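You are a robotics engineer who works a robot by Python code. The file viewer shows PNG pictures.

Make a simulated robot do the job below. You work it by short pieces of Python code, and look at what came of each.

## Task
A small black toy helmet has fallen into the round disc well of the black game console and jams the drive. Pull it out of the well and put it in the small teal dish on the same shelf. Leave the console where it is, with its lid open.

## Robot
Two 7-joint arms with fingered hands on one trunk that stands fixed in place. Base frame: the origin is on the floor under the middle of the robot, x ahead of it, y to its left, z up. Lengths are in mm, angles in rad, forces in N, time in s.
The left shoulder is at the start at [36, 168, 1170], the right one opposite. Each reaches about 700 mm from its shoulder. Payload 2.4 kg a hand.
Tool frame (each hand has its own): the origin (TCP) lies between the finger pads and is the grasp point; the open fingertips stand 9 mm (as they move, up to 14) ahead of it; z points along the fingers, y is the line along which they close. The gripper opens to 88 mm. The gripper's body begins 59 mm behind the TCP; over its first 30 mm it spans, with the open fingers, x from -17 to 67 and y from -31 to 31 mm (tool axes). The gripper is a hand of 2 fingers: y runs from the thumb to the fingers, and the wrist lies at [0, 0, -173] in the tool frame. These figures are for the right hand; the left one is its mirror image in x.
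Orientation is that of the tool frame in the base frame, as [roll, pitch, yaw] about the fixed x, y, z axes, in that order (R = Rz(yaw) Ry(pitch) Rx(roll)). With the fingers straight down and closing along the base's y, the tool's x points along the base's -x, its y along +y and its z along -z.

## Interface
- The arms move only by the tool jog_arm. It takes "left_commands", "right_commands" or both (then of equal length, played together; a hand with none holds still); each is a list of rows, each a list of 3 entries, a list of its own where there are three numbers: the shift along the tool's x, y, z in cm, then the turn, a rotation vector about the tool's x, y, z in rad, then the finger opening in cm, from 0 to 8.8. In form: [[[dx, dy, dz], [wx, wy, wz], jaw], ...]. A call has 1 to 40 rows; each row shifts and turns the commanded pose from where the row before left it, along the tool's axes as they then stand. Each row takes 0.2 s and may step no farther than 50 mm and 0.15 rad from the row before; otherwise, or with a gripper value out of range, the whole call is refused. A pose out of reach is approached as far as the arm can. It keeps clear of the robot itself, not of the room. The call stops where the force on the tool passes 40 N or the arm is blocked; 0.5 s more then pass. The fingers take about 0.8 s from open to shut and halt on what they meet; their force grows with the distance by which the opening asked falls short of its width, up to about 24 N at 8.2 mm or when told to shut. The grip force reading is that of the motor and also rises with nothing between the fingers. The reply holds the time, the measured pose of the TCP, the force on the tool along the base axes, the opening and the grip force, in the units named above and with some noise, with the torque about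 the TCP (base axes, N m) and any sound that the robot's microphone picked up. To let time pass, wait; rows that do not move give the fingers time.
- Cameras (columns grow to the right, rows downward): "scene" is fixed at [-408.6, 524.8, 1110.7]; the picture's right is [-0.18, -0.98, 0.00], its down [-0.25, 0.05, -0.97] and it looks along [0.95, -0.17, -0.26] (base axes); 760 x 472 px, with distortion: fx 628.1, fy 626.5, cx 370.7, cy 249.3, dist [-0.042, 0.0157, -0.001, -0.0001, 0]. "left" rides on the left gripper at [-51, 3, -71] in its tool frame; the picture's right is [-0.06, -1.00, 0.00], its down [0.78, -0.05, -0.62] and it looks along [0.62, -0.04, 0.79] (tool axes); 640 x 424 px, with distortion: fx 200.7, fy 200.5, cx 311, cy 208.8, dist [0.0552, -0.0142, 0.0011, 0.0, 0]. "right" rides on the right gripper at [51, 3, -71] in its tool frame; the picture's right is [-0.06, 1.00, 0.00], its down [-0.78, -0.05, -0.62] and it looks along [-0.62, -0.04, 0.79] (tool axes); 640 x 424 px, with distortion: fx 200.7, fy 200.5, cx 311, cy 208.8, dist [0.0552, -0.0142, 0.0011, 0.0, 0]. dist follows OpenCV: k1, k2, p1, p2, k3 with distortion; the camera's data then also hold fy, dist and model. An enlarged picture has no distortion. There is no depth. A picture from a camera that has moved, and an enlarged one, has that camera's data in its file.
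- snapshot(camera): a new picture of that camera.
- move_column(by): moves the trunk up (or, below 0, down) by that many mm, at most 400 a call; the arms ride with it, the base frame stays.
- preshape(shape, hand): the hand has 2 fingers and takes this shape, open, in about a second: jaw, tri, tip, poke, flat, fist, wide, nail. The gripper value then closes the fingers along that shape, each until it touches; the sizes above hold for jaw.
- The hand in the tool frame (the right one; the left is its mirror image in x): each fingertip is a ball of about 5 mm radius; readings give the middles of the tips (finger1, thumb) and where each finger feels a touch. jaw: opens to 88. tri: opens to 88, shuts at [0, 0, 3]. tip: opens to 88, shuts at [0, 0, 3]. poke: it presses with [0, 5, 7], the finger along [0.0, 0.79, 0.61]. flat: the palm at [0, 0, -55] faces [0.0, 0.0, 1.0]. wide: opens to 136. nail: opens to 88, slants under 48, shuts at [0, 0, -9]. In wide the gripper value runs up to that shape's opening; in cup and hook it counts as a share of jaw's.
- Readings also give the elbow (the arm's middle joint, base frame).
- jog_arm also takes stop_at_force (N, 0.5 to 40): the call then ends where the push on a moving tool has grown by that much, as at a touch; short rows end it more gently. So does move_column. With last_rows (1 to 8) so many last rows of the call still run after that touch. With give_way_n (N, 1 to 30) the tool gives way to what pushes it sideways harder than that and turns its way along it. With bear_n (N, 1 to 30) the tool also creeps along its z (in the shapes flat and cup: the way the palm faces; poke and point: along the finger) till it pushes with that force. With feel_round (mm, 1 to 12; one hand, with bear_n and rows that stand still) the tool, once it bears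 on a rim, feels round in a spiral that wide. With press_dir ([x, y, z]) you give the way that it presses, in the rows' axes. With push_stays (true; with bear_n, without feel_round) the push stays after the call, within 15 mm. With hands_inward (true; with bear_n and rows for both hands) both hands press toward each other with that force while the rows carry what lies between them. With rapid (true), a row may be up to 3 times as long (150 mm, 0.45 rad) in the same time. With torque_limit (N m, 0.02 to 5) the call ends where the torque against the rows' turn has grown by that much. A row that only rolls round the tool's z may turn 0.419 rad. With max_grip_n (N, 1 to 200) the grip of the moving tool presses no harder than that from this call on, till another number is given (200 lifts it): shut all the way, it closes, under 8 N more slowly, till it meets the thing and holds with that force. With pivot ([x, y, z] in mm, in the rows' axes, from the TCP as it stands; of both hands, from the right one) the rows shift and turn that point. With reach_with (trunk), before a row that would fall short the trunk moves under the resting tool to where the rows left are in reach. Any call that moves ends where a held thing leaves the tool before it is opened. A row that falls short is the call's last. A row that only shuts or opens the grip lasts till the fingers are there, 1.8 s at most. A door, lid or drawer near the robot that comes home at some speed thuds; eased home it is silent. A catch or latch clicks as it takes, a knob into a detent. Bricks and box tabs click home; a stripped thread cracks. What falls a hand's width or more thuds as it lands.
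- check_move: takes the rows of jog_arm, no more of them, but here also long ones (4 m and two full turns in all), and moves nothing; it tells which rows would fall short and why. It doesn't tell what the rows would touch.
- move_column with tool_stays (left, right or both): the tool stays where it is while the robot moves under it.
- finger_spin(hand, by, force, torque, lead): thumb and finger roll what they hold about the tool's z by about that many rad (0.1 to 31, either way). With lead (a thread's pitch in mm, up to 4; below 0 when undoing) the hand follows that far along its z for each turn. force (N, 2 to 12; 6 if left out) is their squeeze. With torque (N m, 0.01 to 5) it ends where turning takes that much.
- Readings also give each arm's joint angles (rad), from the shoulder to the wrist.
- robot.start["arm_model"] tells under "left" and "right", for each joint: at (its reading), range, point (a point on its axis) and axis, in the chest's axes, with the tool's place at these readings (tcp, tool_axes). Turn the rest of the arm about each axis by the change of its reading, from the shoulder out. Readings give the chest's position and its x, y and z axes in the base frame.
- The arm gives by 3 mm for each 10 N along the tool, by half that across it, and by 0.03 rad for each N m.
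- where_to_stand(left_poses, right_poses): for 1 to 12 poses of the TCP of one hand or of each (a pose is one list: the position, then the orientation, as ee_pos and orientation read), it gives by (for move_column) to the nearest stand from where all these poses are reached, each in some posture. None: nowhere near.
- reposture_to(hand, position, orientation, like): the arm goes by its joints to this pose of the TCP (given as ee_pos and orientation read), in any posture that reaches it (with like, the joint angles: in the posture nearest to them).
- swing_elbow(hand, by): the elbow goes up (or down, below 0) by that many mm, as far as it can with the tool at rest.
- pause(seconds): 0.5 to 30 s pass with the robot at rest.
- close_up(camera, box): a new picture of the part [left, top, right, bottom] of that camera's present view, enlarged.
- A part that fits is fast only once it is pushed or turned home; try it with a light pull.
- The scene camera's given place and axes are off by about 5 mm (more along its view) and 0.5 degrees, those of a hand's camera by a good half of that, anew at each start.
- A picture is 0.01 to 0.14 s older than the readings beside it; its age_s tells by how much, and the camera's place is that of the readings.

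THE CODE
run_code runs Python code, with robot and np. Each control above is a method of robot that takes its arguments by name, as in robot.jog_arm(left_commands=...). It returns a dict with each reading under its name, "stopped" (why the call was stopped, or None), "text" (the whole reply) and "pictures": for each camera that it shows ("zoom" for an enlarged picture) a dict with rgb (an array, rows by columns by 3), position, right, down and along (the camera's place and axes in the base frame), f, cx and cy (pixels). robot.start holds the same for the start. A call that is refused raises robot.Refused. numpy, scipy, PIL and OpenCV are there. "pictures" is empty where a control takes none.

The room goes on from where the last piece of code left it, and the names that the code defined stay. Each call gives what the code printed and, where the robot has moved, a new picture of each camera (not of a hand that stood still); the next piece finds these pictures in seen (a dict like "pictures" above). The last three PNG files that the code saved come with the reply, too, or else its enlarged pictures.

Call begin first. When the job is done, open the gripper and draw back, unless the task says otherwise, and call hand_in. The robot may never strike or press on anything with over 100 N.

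Request:
begin()

```text
The code runs in /workdir/runs/start0.
time: 0.0
left_ee_pos: [306.9, 359.7, 990.1]
left_orientation: [-3.142, 0.0, -3.14]
left_force: [0.6, 0.4, -0.3]
left_ft_torque: [0.02, 0.02, -0.01]
left_width: 88.1
left_grasp_force: 0.1
left_shape: jaw
left_fingertips: [[-0.9, 49.4, 2.6], [0.3, -50.4, 2.5]]
left_joint angles: [0.145, 1.386, 0.03, 1.998, 1.445, -1.747, 1.991]
left_elbow: [67.4, 431.7, 1122.9]
right_ee_pos: [351.5, 68.7, 985.5]
right_orientation: [3.14, 0.0, 3.141]
right_force: [0.2, 0.1, 0.5]
right_ft_torque: [0.01, 0.0, 0.03]
right_width: 88.3
right_grasp_force: 0.1
right_shape: jaw
right_fingertips: [[0.5, 49.2, 3.8], [-0.2, -49.5, 3.6]]
right_joint angles: [1.187, 0.051, -1.101, 1.669, 1.119, -2.014, -0.166]
right_elbow: [283.5, -155.7, 1063.4]
trunk travel left (down, up): [-400.0, 450.0]
chest position: [20.0, 1.7, 1170.7]
chest axes: [[0.9978, -0.0003, -0.0663], [0.0002, 1.0, -0.0019], [0.0663, 0.0018, 0.9978]]
at 0 s; pictures: scene, right, left
```

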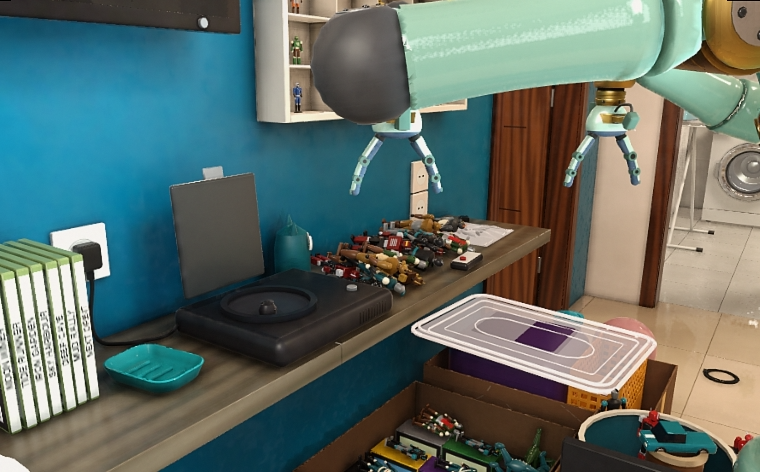

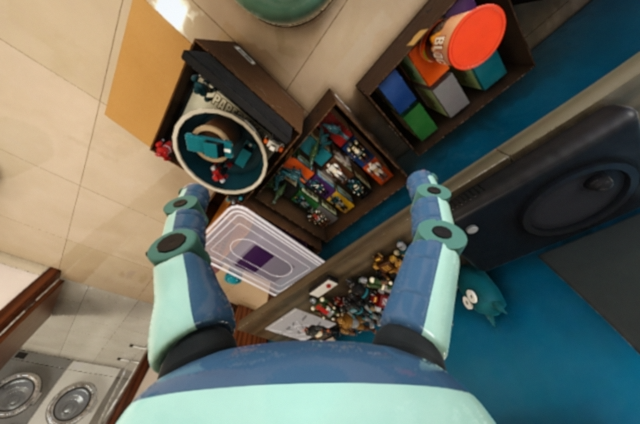

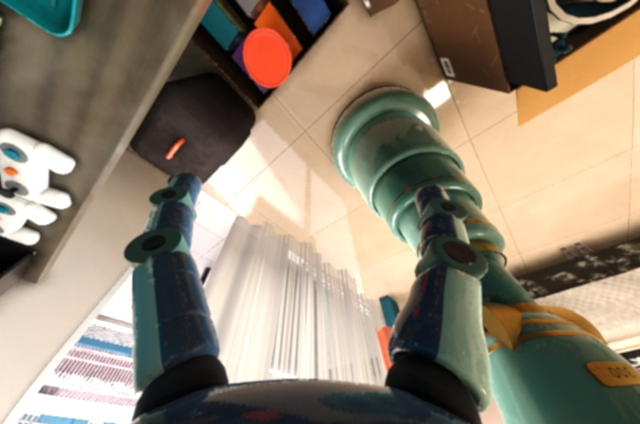

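```python
r=robot.close_up(camera="scene", box=[160,240,410,380])
r=robot.close_up(camera="scene", box=[210,270,330,340])
r=robot.close_up(camera="right", box=[490,130,640,260])
for k,v in robot.start.items():
    if k!='pictures': print(k, v)
for k,v in robot.start['pictures'].items():
    print(k,{a:b for a,b in v.items() if a!='rgb'})
```

```text
stopped None
text time: 0.0
left_ee_pos: [306.9, 359.7, 990.1]
left_orientation: [-3.142, 0.0, -3.14]
left_force: [0.6, 0.4, -0.3]
left_ft_torque: [0.02, 0.02, -0.01]
left_width: 88.1
left_grasp_force: 0.1
left_shape: jaw
left_fingertips: [[-0.9, 49.4, 2.6], [0.3, -50.4, 2.5]]
left_joint angles: [0.145, 1.386, 0.03, 1.998, 1.445, -1.747, 1.991]
left_elbow: [67.4, 431.7, 1122.9]
right_ee_pos: [351.5, 68.7, 985.5]
right_orientation: [3.14, 0.0, 3.141]
right_force: [0.2, 0.1, 0.5]
right_ft_torque: [0.01, 0.0, 0.03]
right_width: 88.3
right_grasp_force: 0.1
right_shape: jaw
right_fingertips: [[0.5, 49.2, 3.8], [-0.2, -49.5, 3.6]]
right_joint angles: [1.187, 0.051, -1.101, 1.669, 1.119, -2.014, -0.166]
right_elbow: [283.5, -155.7, 1063.4]
trunk travel left (down, up): [-400.0, 450.0]
chest position: [20.0, 1.7, 1170.7]
chest axes: [[0.9978, -0.0003, -0.0663], [0.0002, 1.0, -0.0019], [0.0663, 0.0018, 0.9978]]
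time 0.0
left_ee_pos [306.9, 359.7, 990.1]
left_orientation [-3.142, 0.0, -3.14]
left_force [0.6, 0.4, -0.3]
left_ft_torque [0.02, 0.02, -0.01]
left_width 88.1
left_grasp_force 0.1
left_shape jaw
left_fingertips [[-0.9, 49.4, 2.6], [0.3, -50.4, 2.5]]
left_joint angles [0.145, 1.386, 0.03, 1.998, 1.445, -1.747, 1.991]
left_elbow [67.4, 431.7, 1122.9]
right_ee_pos [351.5, 68.7, 985.5]
right_orientation [3.14, 0.0, 3.141]
right_force [0.2, 0.1, 0.5]
right_ft_torque [0.01, 0.0, 0.03]
right_width 88.3
right_grasp_force 0.1
right_shape jaw
right_fingertips [[0.5, 49.2, 3.8], [-0.2, -49.5, 3.6]]
right_joint angles [1.187, 0.051, -1.101, 1.669, 1.119, -2.014, -0.166]
right_elbow [283.5, -155.7, 1063.4]
trunk travel left (down, up) [-400.0, 450.0]
chest position [20.0, 1.7, 1170.7]
chest axes [[0.9978, -0.0003, -0.0663], [0.0002, 1.0, -0.0019], [0.0663, 0.0018, 0.9978]]
arm_model {'left': {'at': [0.14451, 1.38579, 0.03037, 1.99805, 1.44531, -1.74725, 1.99142], 'range': [[-1.15192, 2.96706], [-0.40143, 2.56563], [-2.56563, 2.56563], [0.03491, 2.51327], [-2.86234, 2.86234], [-2.00713, 2.00713], [-3.00197, 3.00197]], 'point': [[16.5, 101.5, 0.4], [16.5, 165.6, 0.5], [18.7, 245.4, -14.1], [50.8, 431.7, -43.3], [133.3, 424.1, -27.0], [283.5, 355.8, 12.9], [287.2, 356.0, -42.0]], 'axis': [[0.0001, -1.0, -0.0019], [0.9891, -0.0002, 0.147], [-0.0269, -0.9833, 0.1802], [0.1745, -0.1821, -0.9677], [-0.8846, 0.4025, -0.2353], [-0.4072, -0.9128, -0.0309], [-0.0684, -0.0033, 0.9977]], 'slides': [False, False, False, False, False, False, False], 'tcp': [295.3, 356.4, -159.8], 'tool_axes': [[-0.9977, 0.0, -0.0684], [-0.0002, 1.0, 0.0033], [0.0684, 0.0033, -0.9977]]}, 'right': {'at': [1.18613, 0.05114, -1.10148, 1.66906, 1.11893, -2.01324, -0.16563], 'range': [[-1.15192, 2.96706], [-0.40143, 2.56563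], [-2.56563, 2.56563], [0.03491, 2.51327], [-2.86234, 2.86234], [-2.00713, 2.00713], [-3.00197, 3.00197]], 'point': [[16.5, -105.9, 0.0], [16.5, -170.0, -0.1], [91.7, -174.1, -30.3], [272.9, -159.2, -89.6], [308.3, -87.0, -63.6], [328.5, 64.2, 10.9], [332.2, 64.3, -44.0]], 'axis': [[0.0001, -1.0, -0.0019], [-0.3726, 0.0017, -0.928], [0.9268, -0.0503, -0.3722], [0.3109, -0.4532, 0.8354], [0.1188, 0.8906, 0.4389], [0.9841, -0.1644, 0.0672], [0.0684, 0.0018, -0.9977]], 'slides': [False, False, False, False, False, False, False], 'tcp': [340.3, 64.5, -161.8], 'tool_axes': [[-0.9977, -0.0005, -0.0684], [-0.0007, 1.0, 0.0018], [0.0684, 0.0018, -0.9977]]}}
scene {'position': array([-408.6,  524.8, 1110.7]), 'right': array([-0.1786, -0.9839,  0.    ]), 'down': array([-0.2531,  0.0459, -0.9663]), 'along': array([ 0.9508, -0.1725, -0.2572]), 'f': 628.1, 'cx': 370.7, 'cy': 249.3, 'fy': 626.5, 'dist': array([-0.042 ,  0.0157, -0.001 , -0.0001,  0.    ]), 'model': 'radial', 'age_s': 0.022}
right {'position': array([ 299.9,   71.1, 1055.8]), 'right': array([ 0.0616,  0.9981, -0.0012]), 'down': array([ 0.7854, -0.0477,  0.6171]), 'along': array([ 0.6159, -0.0389, -0.7868]), 'f': 200.7, 'cx': 311.0, 'cy': 208.8, 'fy': 200.5, 'dist': array([ 0.0552, -0.0142,  0.0011,  0.    ,  0.    ]), 'model': 'radial', 'age_s': 0.048}
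left {'position': array([ 356.8,  362.7, 1060.6]), 'right': array([ 6.25e-02, -9.98e-01,  9.00e-04]), 'down': array([-0.7838, -0.0486,  0.6191]), 'along': array([-0.6178, -0.0394, -0.7854]), 'f': 200.7, 'cx': 311.0, 'cy': 208.8, 'fy': 200.5, 'dist': array([ 0.0552, -0.0142,  0.0011,  0.    ,  0.    ]), 'model': 'radial', 'age_s': 0.017}
at 0 s; pictures: 002_zoom.png, 003_zoom.png, 004_zoom.png
```

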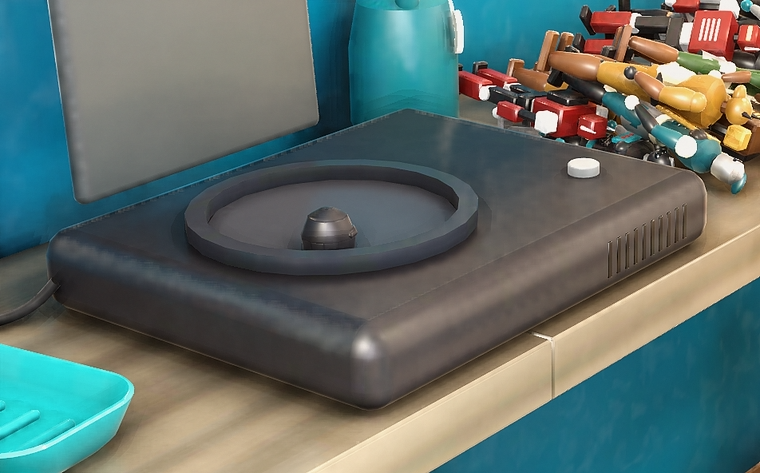

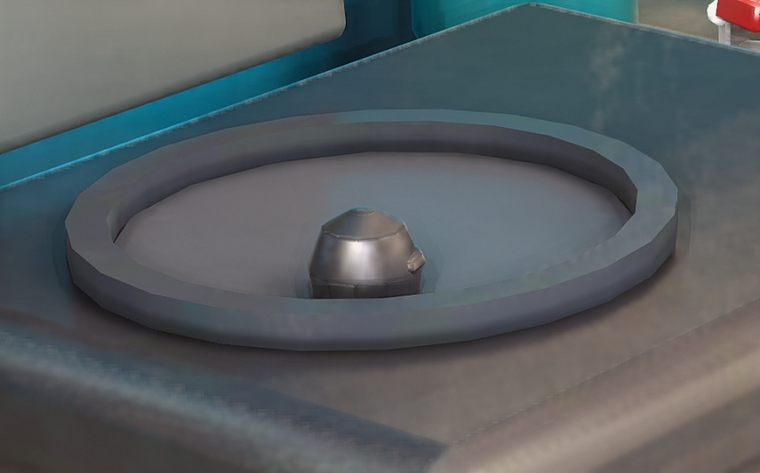

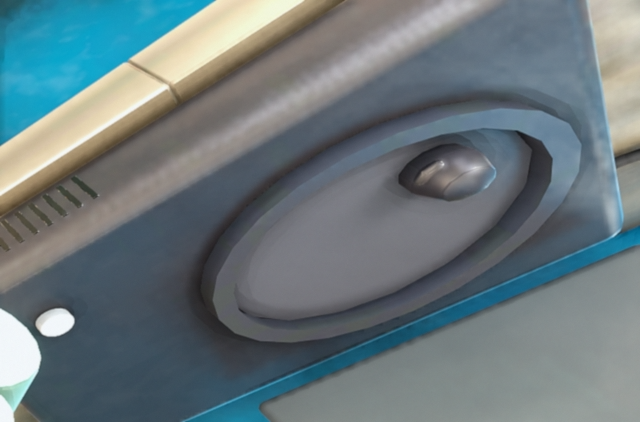

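```python
import cv2
from PIL import Image
from scipy.spatial.transform import Rotation as Rot
def ray(p,u,v):
    f=p['f']; fy=p.get('fy',f)
    K=np.array([[f,0,p['cx']],[0,fy,p['cy']],[0,0,1.]])
    d=p.get('dist',None)
    if d is None: d=np.zeros(5)
    x,y=cv2.undistortPointsIter(np.array([[[u,v]]],float),K,np.array(d,float),None,None,(cv2.TERM_CRITERIA_COUNT|cv2.TERM_CRITERIA_EPS,100,1e-9))[0,0]
    w=x*np.array(p['right'])+y*np.array(p['down'])+np.array(p['along'])
    return np.array(p['position'],float), w/np.linalg.norm(w)
def tri(*rs):
    A=np.zeros((3,3));b=np.zeros(3)
    for o,d in rs:
        M=np.eye(3)-np.outer(d,d);A+=M;b+=M@o
    x=np.linalg.solve(A,b)
    return x,[round(float(np.linalg.norm(np.cross(x-o,d))),1) for o,d in rs]
def onz(p,u,v,z):
    o,d=ray(p,u,v); return o+d*(z-o[2])/d[2]
def proj(p,X):
    f=p['f']; fy=p.get('fy',f)
    K=np.array([[f,0,p['cx']],[0,fy,p['cy']],[0,0,1.]])
    d=p.get('dist',None)
    if d is None: d=np.zeros(5)
    R=np.array([p['right'],p['down'],p['along']])
    Xc=(np.atleast_2d(X)-np.array(p['position']))@R.T
    return cv2.projectPoints(Xc.astype(float),np.zeros(3),np.zeros(3),K,np.array(d,float))[0][:,0]
P0=robot.start['pictures']
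S=P0['scene'];R0=P0['right'];L0=P0['left']
zs=robot.close_up(camera="scene", box=[160,240,410,380])['pictures']['zoom']
zr=robot.close_up(camera="right", box=[490,130,640,260])['pictures']['zoom']
print({a:b for a,b in zs.items() if a!='rgb'})
print('helmet top',tri(ray(zs,327,211),ray(zr,473,177)))
print('button',tri(ray(zs,583,163),ray(zr,58,322)))
print('seam',tri(ray(zs,552,338),ray(zr,175,92)))
Image.fromarray(robot.close_up(camera="scene", box=[80,310,230,410])['pictures']['zoom']['rgb']).save('a.png')
Image.fromarray(robot.close_up(camera="left", box=[0,0,150,100])['pictures']['zoom']['rgb']).save('b.png')
```

```text
{'position': array([-408.6,  524.8, 1110.7]), 'right': array([-0.1786, -0.9839,  0.    ]), 'down': array([-0.2531,  0.0459, -0.9663]), 'along': array([ 0.9508, -0.1725, -0.2572]), 'f': 1897.8, 'cx': 640.7, 'cy': 50.8, 'age_s': 0.022}
helmet top (array([499.92723006, 516.13736849, 782.66433076]), [7.3, 7.3])
button (array([600.33580268, 371.58602546, 767.81527928]), [6.4, 6.4])
seam (array([475.76501058, 407.81575559, 719.93998173]), [3.6, 3.6])
at 0 s; pictures: a.png, b.png
```

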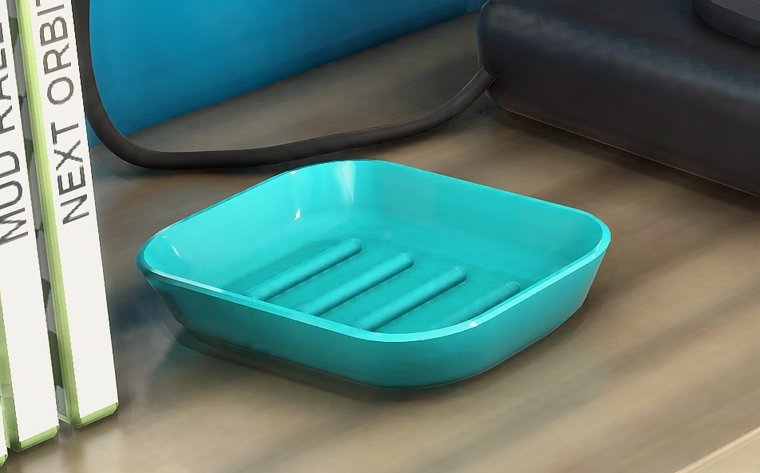

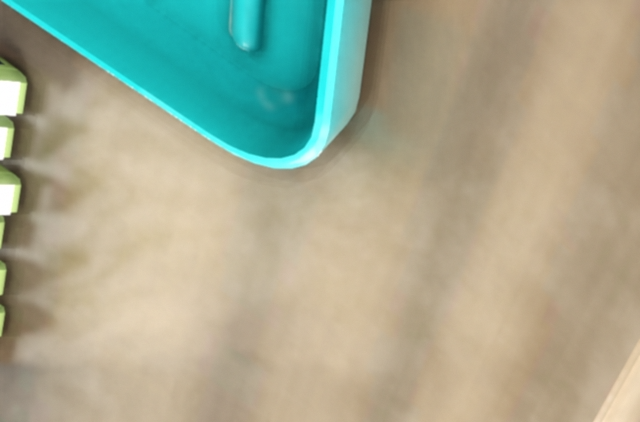

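```python
np.set_printoptions(precision=1,suppress=True)
for n,(u,v,z) in dict(edge1=(150,459,720),edge2=(342,345,720),edge3=(548,230,720),dish=(154,362,742),dishL=(105,363,742),dishR=(204,360,742),dishN=(163,381,742),dishF=(152,345,742),
   conN=(281,350,762),conL=(178,313,762),conF=(295,271,762),conR=(392,291,762),wallbase=(130,332,720),case=(97,398,720),case2=(12,433,720),rimL=(221,303,775),rimR=(317,298,775)).items():
    print(n,onz(S,u,v,z))
print('lid BL', tri(ray(zs,76,203),ray(zr,640,245)))
print('lid BR', tri(ray(zs,318,123),ray(zr,263,405)))
for yaw in [np.pi, np.pi+0.5, np.pi-0.5,np.pi-1.0, np.pi/2, -np.pi/2,0]:
    try:
        r=robot.where_to_stand(left_poses=[[500,516,770,np.pi,0,yaw],[500,516,880,np.pi,0,yaw],[330,630,750,np.pi,0,yaw]])
        print(round(yaw,2),r['text'])
    except Exception as e: print(e)
```

```text
edge1 [212.5 653.3 720. ]
edge2 [479.1 408.6 720. ]
edge3 [1151.4 -252.7  720. ]
dish [416.1 676.1 742. ]
dishL [423.9 741.9 742. ]
dishR [411.2 609.  742. ]
dishN [355.2 656.3 742. ]
dishF [476.6 687.6 742. ]
conN [381.5 504.3 762. ]
conL [551.3 657.4 762. ]
conF [747.2 462.1 762. ]
conR [597.6 304.9 762. ]
wallbase [590.  740.7 720. ]
case [365.2 741.7 720. ]
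case2 [292.6 819.9 720. ]
rimL [549.9 590.5 775. ]
rimR [547.2 439.2 775. ]
lid BL (array([552. , 643.9, 777.4]), [6.5, 6.5])
lid BR (array([670. , 519.2, 779.3]), [5.1, 5.1])
3.14 by: None
3.64 by: None
2.64 by: None
2.14 by: None
1.57 by: None
-1.57 by: None
0 by: None
at 0 s; pictures: scene
```

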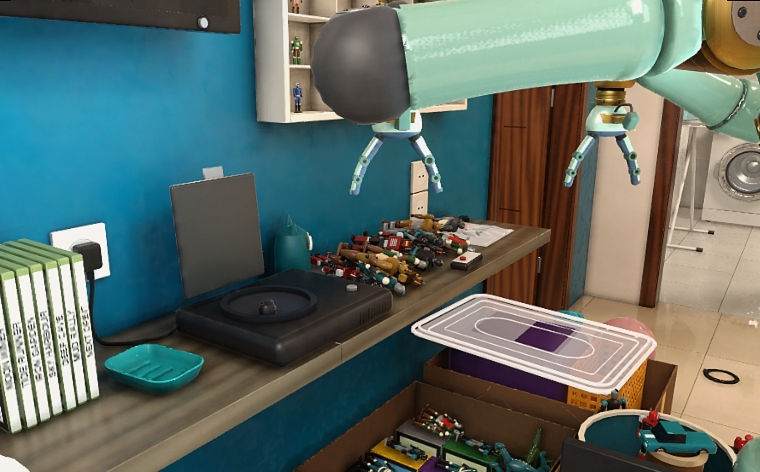

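```python
def Rtool(az,tilt,roll=0):
    # az: azimuth of outward lean (deg), tilt from straight down (deg), roll about tool z
    a=np.radians(az);t=np.radians(tilt)
    z=np.array([np.sin(t)*np.cos(a),np.sin(t)*np.sin(a),-np.cos(t)])
    y=np.array([-np.sin(a),np.cos(a),0]);x=np.cross(y,z)
    return np.array([x,y,z]).T@Rot.from_rotvec([0,0,np.radians(roll)]).as_matrix()
def eul(R): return list(map(float,Rot.from_matrix(R).as_euler('xyz')))
for name,p,az in [('helm',[500,516,772],40),('dish',[416,676,735],52)]:
    for tilt in [0,10,20,30,40,50]:
        r=robot.where_to_stand(left_poses=[p+eul(Rtool(az,tilt))])
        print(name,tilt,r['text'].replace('\n',' | '))
```

```text
helm 0 by: None
helm 10 by: None
helm 20 by: -300.0
helm 30 by: -300.0
helm 40 by: -300.0
helm 50 by: -300.0
dish 0 by: None
dish 10 by: None
dish 20 by: None
dish 30 by: None
dish 40 by: -300.0
dish 50 by: -400.0
at 0 s; pictures: scene
```

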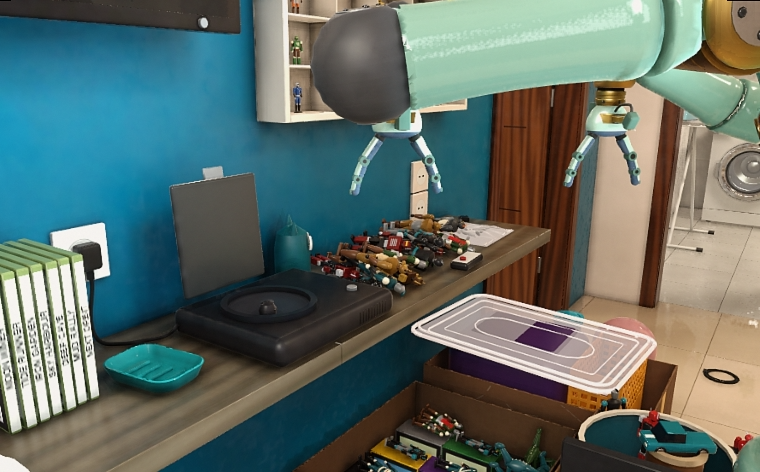

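```python
print('car',tri(ray(S,672,432),ray(R0,212,147)))
print('lidbox',tri(ray(S,545,335),ray(R0,253,259)))
def show(r):
    for k in ['time','stopped','left_ee_pos','left_orientation','left_force','left_width','left_grasp_force','left_joint angles','left_elbow','right_ee_pos','right_elbow','right_force','chest position','chest axes','trunk travel left (down, up)']:
        if k in r: print(k,r[k])
r=robot.move_column(by=-100,tool_stays='both')
print(r['text'])
```

```text
car (array([ 508.3, -223.7,  479.4]), [6.8, 6.8])
lidbox (array([1095.9, -253.8,  427.9]), [12.5, 12.5])
time: 2.1
left_ee_pos: [305.7, 360.3, 989.9]
left_orientation: [-3.14, -0.002, -3.14]
left_force: [0.6, 0.0, -0.1]
left_ft_torque: [0.02, 0.0, 0.01]
left_width: 88.1
left_grasp_force: 0.0
left_shape: jaw
left_fingertips: [[-0.9, 49.4, 2.6], [0.3, -50.4, 2.5]]
left_joint angles: [0.723, 1.468, -0.171, 1.979, 1.67, -2.005, 2.042]
left_elbow: [90.9, 437.6, 1057.3]
right_ee_pos: [351.7, 68.8, 986.2]
right_orientation: [-3.141, -0.002, 3.141]
right_force: [0.1, 0.2, 0.0]
right_ft_torque: [0.01, 0.0, 0.01]
right_width: 88.3
right_grasp_force: 0.1
right_shape: jaw
right_fingertips: [[0.5, 49.2, 3.8], [0.1, -49.4, 2.7]]
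right_joint angles: [1.593, 0.063, -1.131, 1.665, 1.511, -2.012, -0.002]
right_elbow: [318.4, -159.8, 1054.8]
trunk travel left (down, up): [-300.0, 550.0]
chest position: [32.9, 2.6, 1070.9]
chest axes: [[0.9931, -0.0002, -0.1175], [0.0, 1.0, -0.0019], [0.1175, 0.0019, 0.9931]]
at 2 s; pictures: scene
```

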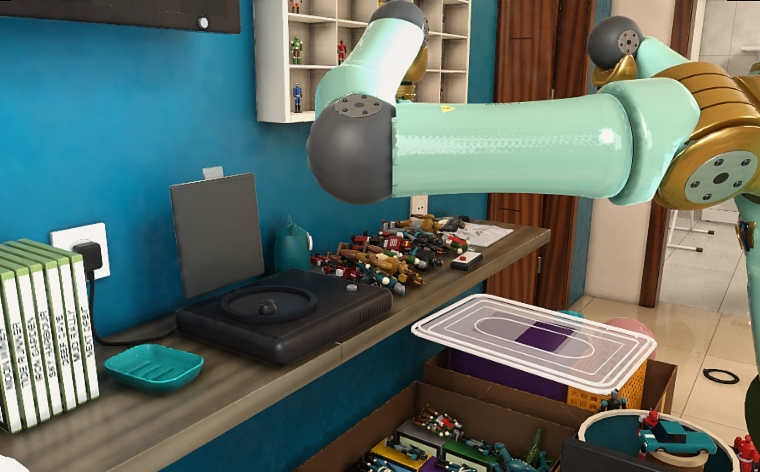

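```python
last=r
def pose(r=None,h='left'):
    r=r or last
    return np.array(r[h+'_ee_pos'],float),Rot.from_euler('xyz',r[h+'_orientation']).as_matrix()
def rows_to(p,R,jaw,step=25,astep=0.1,h='left',start=None):
    p0,R0_=start if start is not None else pose(h=h)
    p=np.array(p,float)
    rv=Rot.from_matrix(R0_.T@R).as_rotvec()
    n=int(max(1,np.ceil(np.linalg.norm(p-p0)/step),np.ceil(np.linalg.norm(rv)/astep)))
    rows=[];Rc=R0_.copy()
    for i in range(n):
        d=Rc.T@((p-p0)/n)/10
        rows.append([list(map(float,d)),list(map(float,rv/n)),float(jaw)])
        Rc=Rc@Rot.from_rotvec(rv/n).as_matrix()
    return rows
def go(p,R,jaw,step=25,astep=0.1,**kw):
    global last
    rows=rows_to(p,R,jaw,step,astep)
    last=robot.jog_arm(left_commands=rows,**kw)
    pp,RR=pose()
    print('go ->',pp,'err',pp-np.array(p),'angerr %.3f'%np.linalg.norm(Rot.from_matrix(RR.T@R).as_rotvec()),'F',last['left_force'],'w',last['left_width'],'g',last['left_grasp_force'],'stopped',last['stopped'],'elbow',last['left_elbow'])
    return last
rows=rows_to([360,400,960],Rtool(40,35),8.8)
print(robot.check_move(left_commands=rows)['text'])
go([360,400,960],Rtool(40,35),8.8)
show(last)
```

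```text
every row is in reach
left fingertips at the last pose, as now bent (base frame): [[329.0, 438.0, 958.0], [392.0, 362.0, 958.0]]
go -> [357.8 400.1 959.9] err [-2.2  0.1 -0.1] angerr 0.003 F [-0.9, 0.0, 0.2] w 88.1 g 0.1 stopped None elbow [53.1, 435.5, 1113.1]
time 5.1
stopped None
left_ee_pos [357.8, 400.1, 959.9]
left_orientation [3.14, 0.609, -2.442]
left_force [-0.9, 0.0, 0.2]
left_width 88.1
left_grasp_force 0.1
left_joint angles [0.641, 1.765, -0.496, 2.199, 1.136, -1.321, 2.894]
left_elbow [53.1, 435.5, 1113.1]
right_ee_pos [351.3, 67.2, 986.6]
right_elbow [318.4, -159.8, 1054.8]
right_force [0.0, -0.3, -0.7]
chest position [32.6, 2.5, 1070.9]
chest axes [[0.9931, -0.0002, -0.1173], [0.0, 1.0, -0.0018], [0.1173, 0.0018, 0.9931]]
trunk travel left (down, up) [-300.0, 550.0]
at 5 s; pictures: scene, left
```

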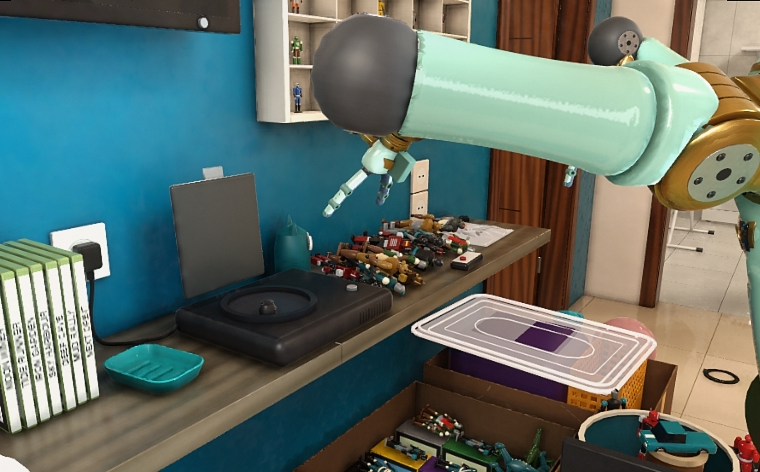

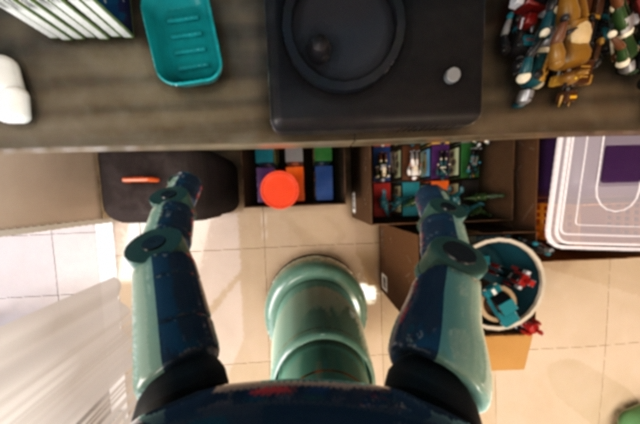

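```python
V1=seen['left']
z1=robot.close_up(camera='left',box=[265,0,415,100])['pictures']['zoom']
z1d=robot.close_up(camera='left',box=[110,0,260,100])['pictures']['zoom']
last=robot.move_column(by=-100,tool_stays='left'); show(last)
if not last['stopped']:
    last=robot.move_column(by=-100,tool_stays='left'); show(last)
```

```text
time 7.8
stopped None
left_ee_pos [358.3, 399.9, 960.3]
left_orientation [3.141, 0.608, -2.446]
left_force [-1.0, 0.1, 0.9]
left_width 88.1
left_grasp_force 0.0
left_joint angles [0.733, 1.794, -0.126, 2.122, 1.398, -1.588, 2.716]
left_elbow [60.3, 431.4, 1030.9]
right_ee_pos [351.5, 66.8, 885.6]
right_elbow [335.6, -163.1, 955.4]
right_force [0.4, 0.5, 0.7]
chest position [50.8, 1.8, 971.4]
chest axes [[0.9823, -0.0003, -0.1876], [0.0, 1.0, -0.0018], [0.1876, 0.0018, 0.9823]]
trunk travel left (down, up) [-200.0, 650.0]
time 9.8
stopped None
left_ee_pos [357.6, 400.0, 961.0]
left_orientation [3.139, 0.613, -2.445]
left_force [-0.2, 0.3, 0.6]
left_width 88.1
left_grasp_force 0.0
left_joint angles [0.658, 2.004, 0.243, 1.909, 1.663, -1.682, 2.567]
left_elbow [68.9, 414.9, 986.7]
right_ee_pos [350.3, 67.9, 786.0]
right_elbow [360.0, -163.4, 856.6]
right_force [0.1, 0.0, 0.0]
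chest position [73.0, 1.8, 873.1]
chest axes [[0.961, -0.0005, -0.2764], [0.0, 1.0, -0.0017], [0.2764, 0.0016, 0.961]]
trunk travel left (down, up) [-100.0, 750.0]
at 10 s; pictures: scene, right, 035_zoom.png, 036_zoom.png
```

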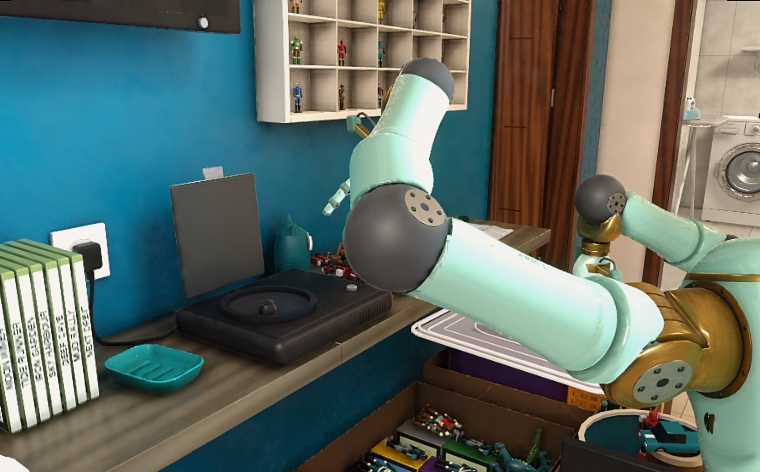

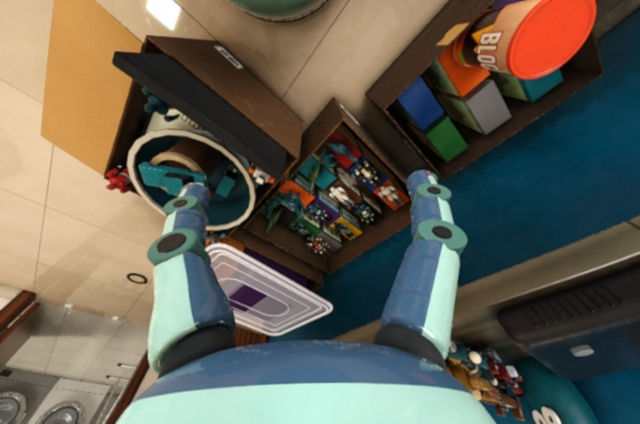

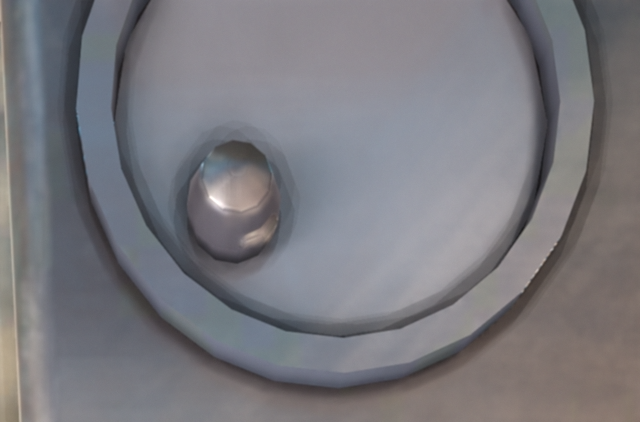

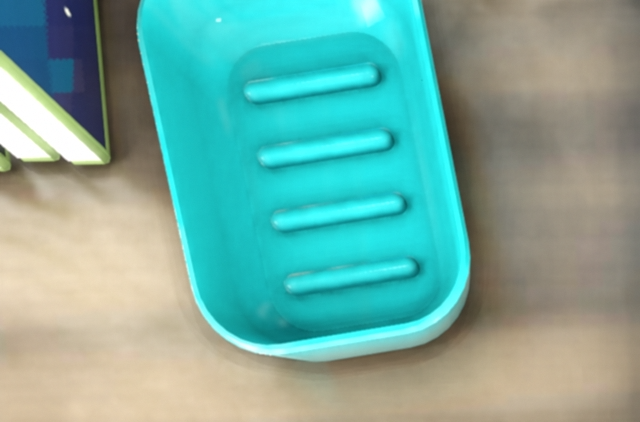

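```python
R1=Rtool(40,30)
p1=np.array([455,478,875.])
print(robot.check_move(left_commands=rows_to(p1,R1,8.8))['text'])
go(p1,R1,8.8)
V2=robot.snapshot(camera='left')['pictures']['left']
u,v=proj(V2,[500,516,772])[0];print(u,v)
z2=robot.close_up(camera='left',box=[int(u-75),max(0,int(v-60)),int(u+105),max(0,int(v-60))+120])['pictures']['zoom']
```

```text
every row is in reach
left fingertips at the last pose, as now bent (base frame): [[426.0, 516.0, 871.0], [489.0, 440.0, 872.0]]
go -> [457.1 475.9 874.2] err [ 2.1 -2.1 -0.8] angerr 0.008 F [-0.2, -0.3, 0.4] w 88.1 g 0.1 stopped None elbow [136.2, 407.2, 990.1]
307.1157451468942 122.51211131583686
at 12 s; pictures: scene, left, 043_zoom.png
```

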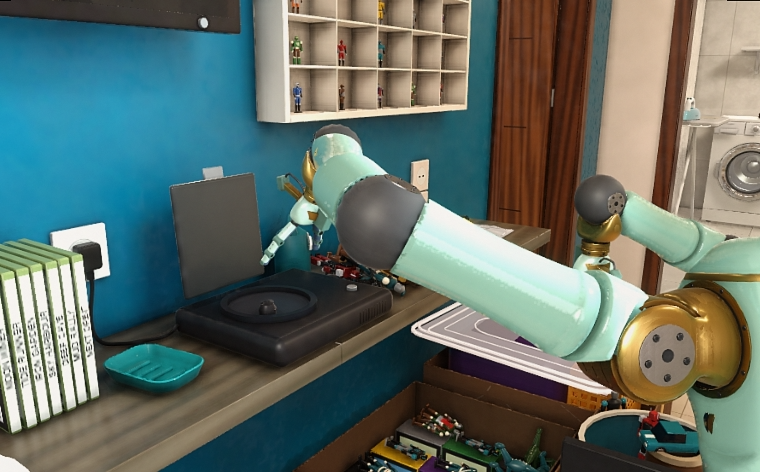

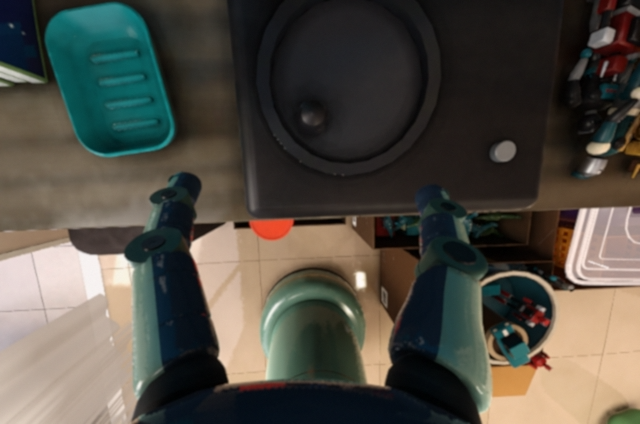

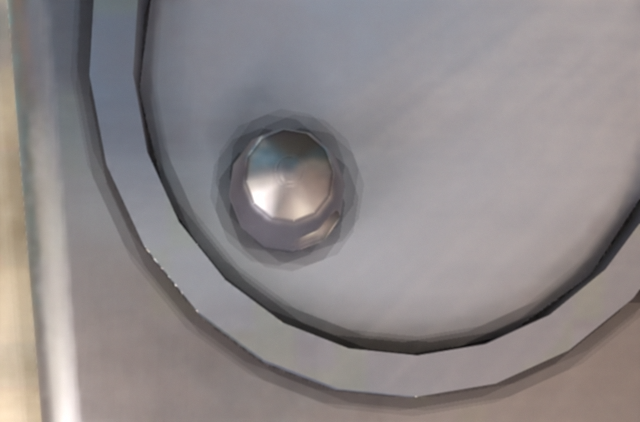

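```python
zs2=robot.close_up(camera="scene", box=[210,270,330,340])['pictures']['zoom']
print('apex L-L',tri(ray(z1,236,173),ray(z2,289,174)))
print('apex L-L-S',tri(ray(z1,236,173),ray(z2,289,174),ray(zs2,362,210)))
print('button L-L',tri(ray(V1,453,74),ray(V2,504,151)), tri(ray(V1,453,74),ray(V2,504,151),ray(S,351.5,286.5)))
print('rim vertex outer L-L',tri(ray(z1,343,373),ray(z2,415,397)))
print('rim vertex inner L-L',tri(ray(z1,341,337),ray(z2,415,354)))
z2d=robot.close_up(camera='left',box=[0,0,240,160])['pictures']['zoom']
z2h=robot.close_up(camera='left',box=[270,85,360,145])['pictures']['zoom']
for z in [760,765,770,775,780]:
    print(z,onz(z2,231,188,z),onz(z2,346,188,z),onz(zs2,308,270,z),onz(zs2,420,270,z))
```

```text
apex L-L (array([504.3, 514. , 793.1]), [0.1, 0.1])
apex L-L-S (array([506.3, 516.6, 788.8]), [1.0, 1.9, 2.5])
button L-L (array([601.3, 370.9, 778.1]), [0.6, 0.6]) (array([604.2, 371.3, 773.9]), [1.7, 2.5, 3.6])
rim vertex outer L-L (array([491.1, 457.5, 782.5]), [0.4, 0.4])
rim vertex inner L-L (array([498.3, 465. , 782.3]), [0.2, 0.2])
760 [499.6 528.7 760. ] [520.8 506.7 760. ] [546.9 532.9 760. ] [541.8 505.1 760. ]
765 [498.7 527.6 765. ] [519.3 506.1 765. ] [533.2 532.8 765. ] [528.3 505.4 765. ]
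770 [497.7 526.5 770. ] [517.8 505.6 770. ] [519.6 532.7 770. ] [514.7 505.7 770. ]
775 [496.7 525.4 775. ] [516.4 505.  775. ] [506.  532.6 775. ] [501.2 506.  775. ]
780 [495.8 524.3 780. ] [514.9 504.4 780. ] [492.4 532.4 780. ] [487.6 506.3 780. ]
at 12 s; pictures: 045_zoom.png, 046_zoom.png, 047_zoom.png
```

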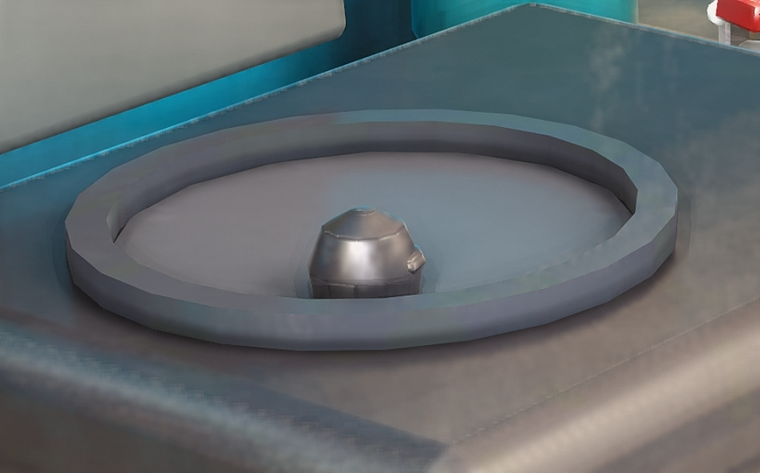

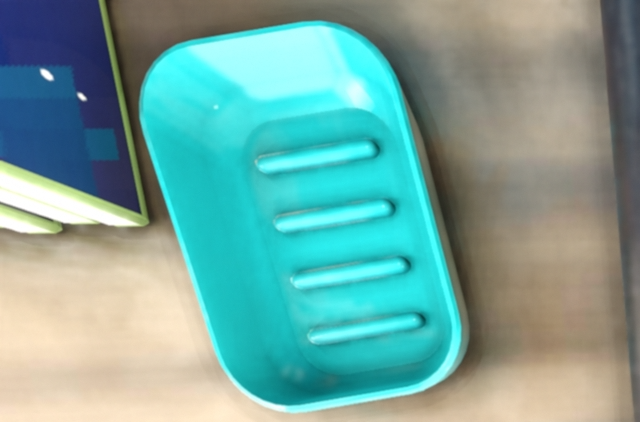

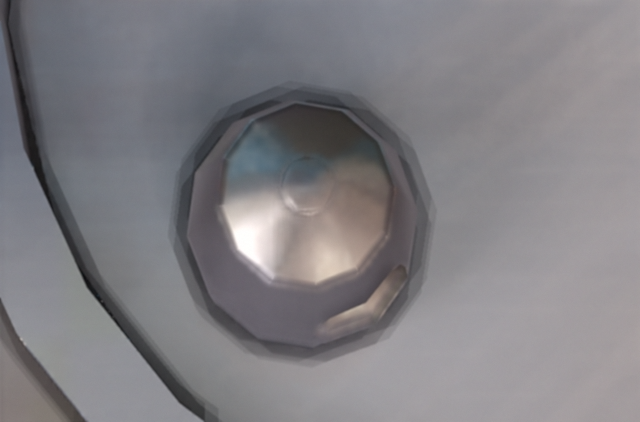

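```python
pts=[(415,354),(350,347),(285,322),(231,279),(178,221),(148,153),(135,75),(142,10),(480,341),(543,312),(595,262),(636,196)]
X=np.array([onz(z2,u,v,781) for u,v in pts])
A=np.c_[2*X[:,:2],np.ones(len(X))];s=np.linalg.lstsq(A,(X[:,:2]**2).sum(1),rcond=None)[0]
wc=s[:2];wr=np.sqrt(s[2]+wc@wc);print('well',wc,wr,np.linalg.norm(X[:,:2]-wc,axis=1))
hc=onz(z2h,303,224,777);print('helm centre',hc,'apex',onz(z2h,307,186,791),'off',hc[:2]-wc,np.linalg.norm(hc[:2]-wc),np.degrees(np.arctan2(*(hc[:2]-wc)[::-1])))
print('helm width',np.linalg.norm(onz(z2h,187,230,777)-onz(z2h,417,220,777)))
print('visor',onz(z2h,378,315,780)-hc, onz(z2h,325,330,780)-hc,onz(z2h,405,270,780)-hc)
for a,b in [((250,89),(260,163)),((375,72),(374,148)),((263,156),(279,223)),((388,139),(389,207)),((277,219),(296,280)),((401,203),(405,264)),((290,284),(312,336)),((413,266),(420,319))]:
    print('rib',tri(ray(z1d,*a),ray(z2d,*b)))
print('case corner',tri(ray(z1d,108,160),ray(z2d,147,222)))
for uv in [(140,110),(175,45),(330,22),(385,60),(462,340),(430,388),(290,410),(225,375)]:
    print('dish rim',onz(z2d,*uv,750))
print('case top',onz(S,83,254,900), onz(S,97,398,725),onz(S,24,241,900))
```

```text
well [541.9 510.9] 62.773266002528736 [63.2 62.7 62.4 61.6 62.9 63.  63.2 62.7 63.1 63.5 62.7 62.1]
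helm centre [505.4 514.7 777. ] apex [505.3 514.8 791. ] off [-36.5   3.8] 36.6673195381359 174.10354713165972
helm width 28.132070927093462
visor [ -2.  -14.3   3. ] [ -7.7 -10.8   3. ] [  4. -13.   3.]
rib (array([407.5, 703. , 740.1]), [0.2, 0.2])
rib (array([439.9, 678.2, 739.2]), [0.5, 0.5])
rib (array([394.8, 688. , 738.2]), [0.2, 0.2])
rib (array([427.3, 662.6, 738.1]), [0.2, 0.2])
rib (array([382.8, 671.1, 738.8]), [0.2, 0.2])
rib (array([415.1, 646.6, 737.4]), [0.2, 0.2])
rib (array([370.1, 655.1, 738.2]), [0.1, 0.1])
rib (array([402.7, 630.9, 736.7]), [0.3, 0.3])
case corner (array([359. , 729.6, 731.4]), [0.4, 0.4])
dish rim [395.9 731.1 750. ]
dish rim [420.8 734.2 750. ]
dish rim [462.3 702.2 750. ]
dish rim [465.8 682.2 750. ]
dish rim [410.8 606.5 750. ]
dish rim [389.2 604.3 750. ]
dish rim [347.9 636.2 750. ]
dish rim [342.3 660.3 750. ]
case top [412.3 749.4 900. ] [355.3 738.9 725. ] [499.3 849.  900. ]
at 12 s; pictures: none, as the robot has not moved
```

```python
Rg=Rtool(17,28)
zt=Rg[:,2]
H=np.array([505.4,514.7,777.])
ph=H-7*zt+np.array([0,0,45])
rows=rows_to(ph,Rg,4.2,step=15)
print(robot.check_move(left_commands=rows)['text'])
print(robot.check_move(left_commands=rows_to(H-7*zt,Rg,4.2))['text'])
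go(ph,Rg,4.2,step=15)
print(last['left_fingertips'],last['left_joint angles'])
V3=robot.snapshot(camera='left')['pictures']['left']
u,v=proj(V3,H)[0];print(u,v)
z3=robot.close_up(camera='left',box=[int(u-105),max(0,int(v-60)),int(u+105),max(0,int(v-60))+140])['pictures']['zoom']
zs3=robot.close_up(camera="scene", box=[200,230,350,340])['pictures']['zoom']
```

```text
every row is in reach
left fingertips at the last pose, as now bent (base frame): [[489.0, 562.0, 826.0], [517.0, 468.0, 825.0]]
every row is in reach
left fingertips at the last pose, as now bent (base frame): [[489.0, 563.0, 781.0], [517.0, 468.0, 780.0]]
go -> [500.  514.1 826. ] err [-2.3  0.4 -2.2] angerr 0.004 F [-0.1, 0.2, 0.2] w 41.7 g 0.1 stopped None elbow [184.6, 405.2, 965.2]
[[0.5, 26.3, 4.2], [0.8, -26.9, 2.8]] [-0.33, 2.028, 0.499, 1.082, 1.939, -1.119, 1.632]
311.22954383775954 182.57177014724925
at 13 s; pictures: scene, left, 052_zoom.png, 053_zoom.png
```

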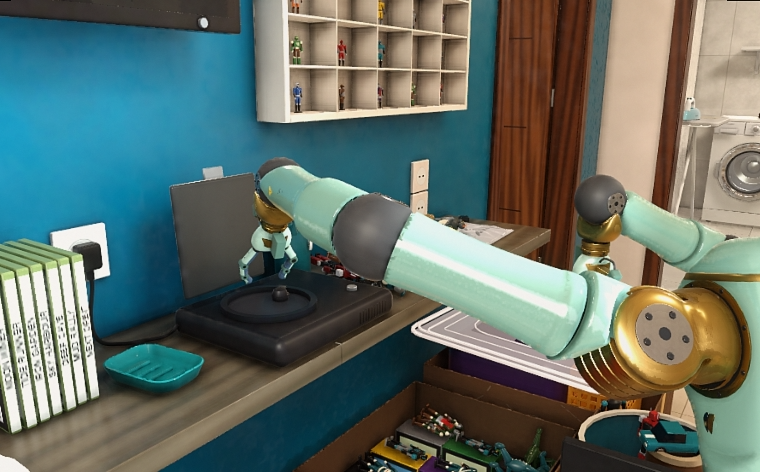

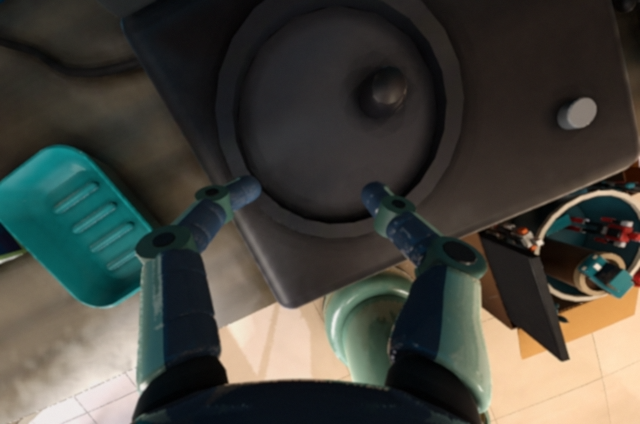

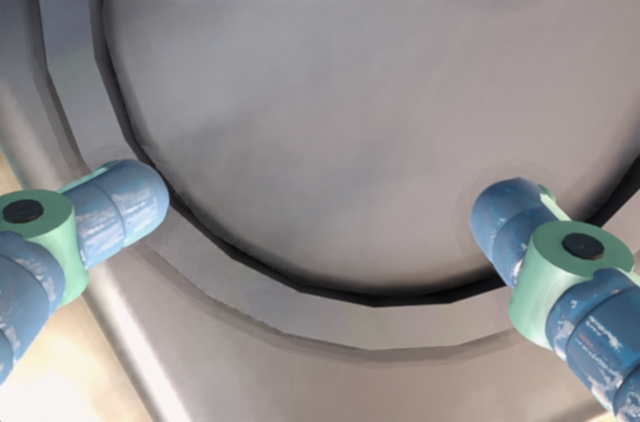

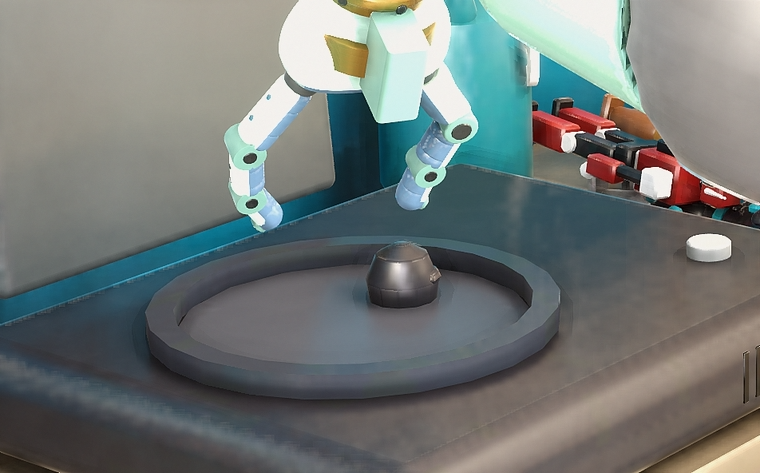

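```python
print(last['text'])
print('now',tri(ray(V3,388,89),ray(zs3,403,245)), onz(V3,383,92,777))
ims=[]
for i in range(3):
    last=robot.pause(seconds=1.5)
    z=robot.close_up(camera='left',box=[320,45,455,135])['pictures']['zoom']
    ims.append(z['rgb'][::2,::2]); print(last['time'],[l for l in last['text'].split('\n') if 'sound' in l.lower() or 'heard' in l.lower()])
z4=z
Image.fromarray(np.hstack(ims)).save('a.png')
Image.fromarray(z4['rgb']).save('b.png')
zs4=robot.close_up(camera="scene", box=[210,260,330,335])['pictures']['zoom']
Image.fromarray(zs4['rgb']).save('c.png')
```

```text
time: 13.3
left_ee_pos: [500.0, 514.1, 826.0]
left_orientation: [3.138, 0.489, -2.849]
left_force: [-0.1, 0.2, 0.2]
left_ft_torque: [-0.02, 0.0, -0.03]
left_width: 41.7
left_grasp_force: 0.1
left_shape: jaw
left_fingertips: [[0.5, 26.3, 4.2], [0.8, -26.9, 2.8]]
left_joint angles: [-0.33, 2.028, 0.499, 1.082, 1.939, -1.119, 1.632]
left_elbow: [184.6, 405.2, 965.2]
right_ee_pos: [350.5, 67.9, 785.6]
right_orientation: [-3.141, -0.002, 3.141]
right_force: [0.0, -0.6, 0.4]
right_ft_torque: [0.02, 0.05, -0.03]
right_width: 88.3
right_grasp_force: 0.1
right_shape: jaw
right_fingertips: [[0.5, 49.2, 3.8], [0.1, -49.4, 2.7]]
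right_joint angles: [1.754, 0.066, -1.138, 1.829, 1.585, -2.009, 0.175]
right_elbow: [360.0, -163.4, 856.6]
left joints allow a turn about the tool's z of: [4.538, -1.396]
trunk travel left (down, up): [-100.0, 750.0]
chest position: [71.8, 1.8, 872.6]
chest axes: [[0.9608, -0.0006, -0.2771], [0.0, 1.0, -0.002], [0.2771, 0.0019, 0.9608]]
now (array([568.9, 494.5, 790.2]), [2.1, 2.1]) [572.9 491.5 777. ]
14.8 []
16.3 []
17.8 []
at 18 s; pictures: scene, a.png, b.png, c.png
```

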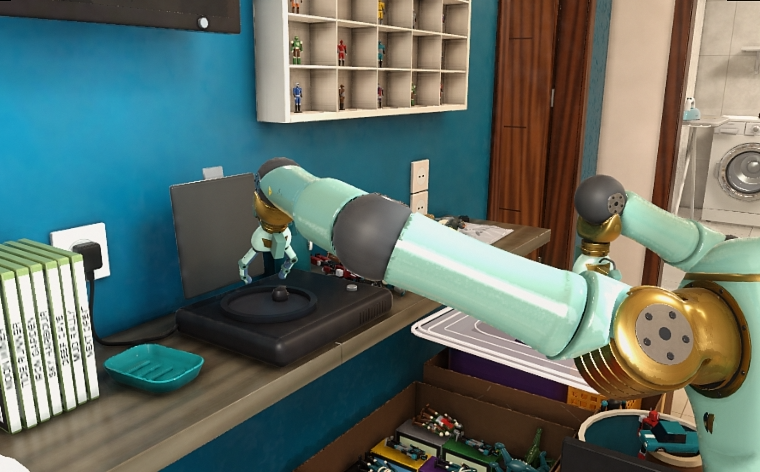

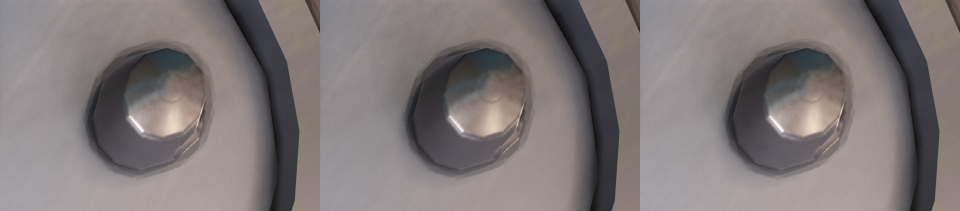

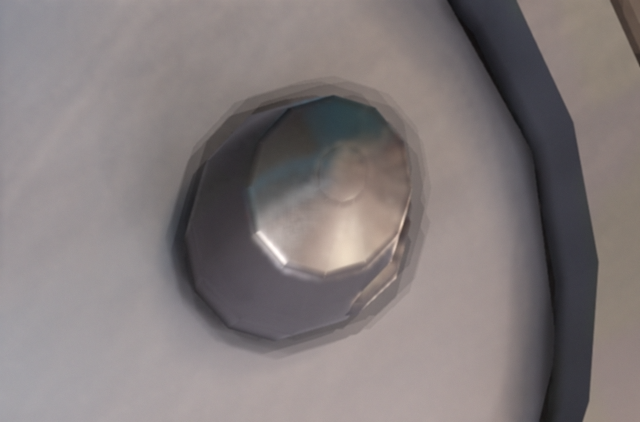

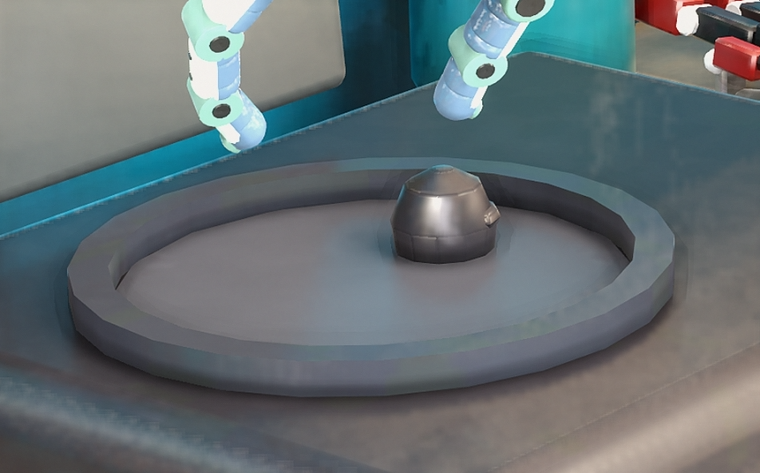

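```python
print('apex',onz(z4,343,173,791),'centre',onz(z4,298,220,777), 'tri',tri(ray(z4,343,173),ray(zs4,442,168)))
H=np.array([571.5,492,777.])
for az,t in [(-5,36),(0,34),(0,30),(5,32)]:
    R_=Rtool(az,t)
    print(az,t,robot.check_move(left_commands=rows_to(H-4*R_[:,2]+[0,0,45],R_,4.0)+rows_to(H-4*R_[:,2]-[0,0,6],R_,4.0,start=(H-4*R_[:,2]+[0,0,45],R_)))['text'])
```

```text
apex [572.5 491.7 791. ] centre [572.3 491.8 777. ] tri (array([572.5, 494.4, 790. ]), [2.8, 2.8])
-5 36 every row is in reach
left fingertips at the last pose, as now bent (base frame): [[576.0, 519.0, 773.0], [570.0, 466.0, 774.0]]
0 34 every row is in reach
left fingertips at the last pose, as now bent (base frame): [[573.0, 519.0, 773.0], [573.0, 466.0, 774.0]]
0 30 every row is in reach
left fingertips at the last pose, as now bent (base frame): [[573.0, 519.0, 773.0], [573.0, 466.0, 774.0]]
5 32 every row is in reach
left fingertips at the last pose, as now bent (base frame): [[571.0, 519.0, 773.0], [575.0, 466.0, 774.0]]
at 18 s; pictures: scene
```

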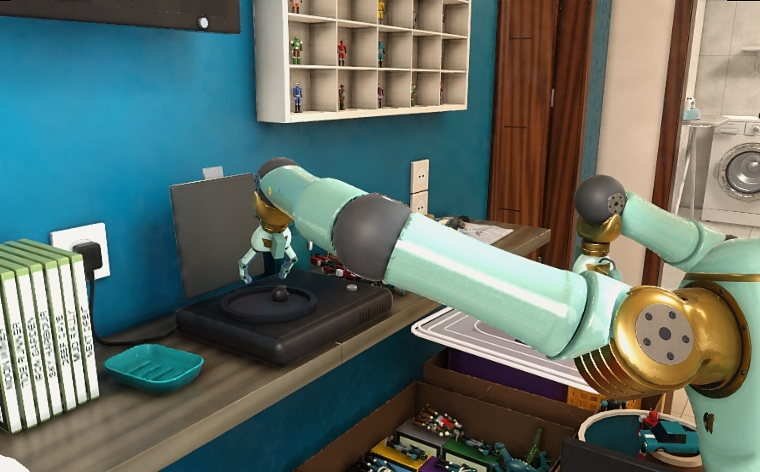

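```python
Rg=Rtool(0,32); zt=Rg[:,2]
H=np.array([572.3,492,777.])
go(H-3.5*zt+[0,0,46],Rg,3.8,step=12,astep=0.05)
print(last['left_fingertips'],last['left_joint angles'])
V5=robot.snapshot(camera='left')['pictures']['left']
u,v=proj(V5,H)[0];print(u,v)
z5=robot.close_up(camera='left',box=[int(u-90),max(0,int(v-60)),int(u+90),max(0,int(v-60))+120])['pictures']['zoom']
zs5=robot.close_up(camera="scene", box=[200,230,350,340])['pictures']['zoom']
```

```text
go -> [571.  492.7 826. ] err [0.6 0.7 0. ] angerr 0.006 F [-0.3, -0.6, 0.0] w 38.3 g 0.2 stopped None elbow [262.7, 359.4, 939.9]
[[-0.2, 23.8, 3.0], [-0.2, -23.6, 3.6]] [-0.796, 2.272, 0.794, 0.524, 2.309, -1.161, 1.08]
308.6297944178156 192.20752246623084
at 20 s; pictures: scene, left, 070_zoom.png, 071_zoom.png
```

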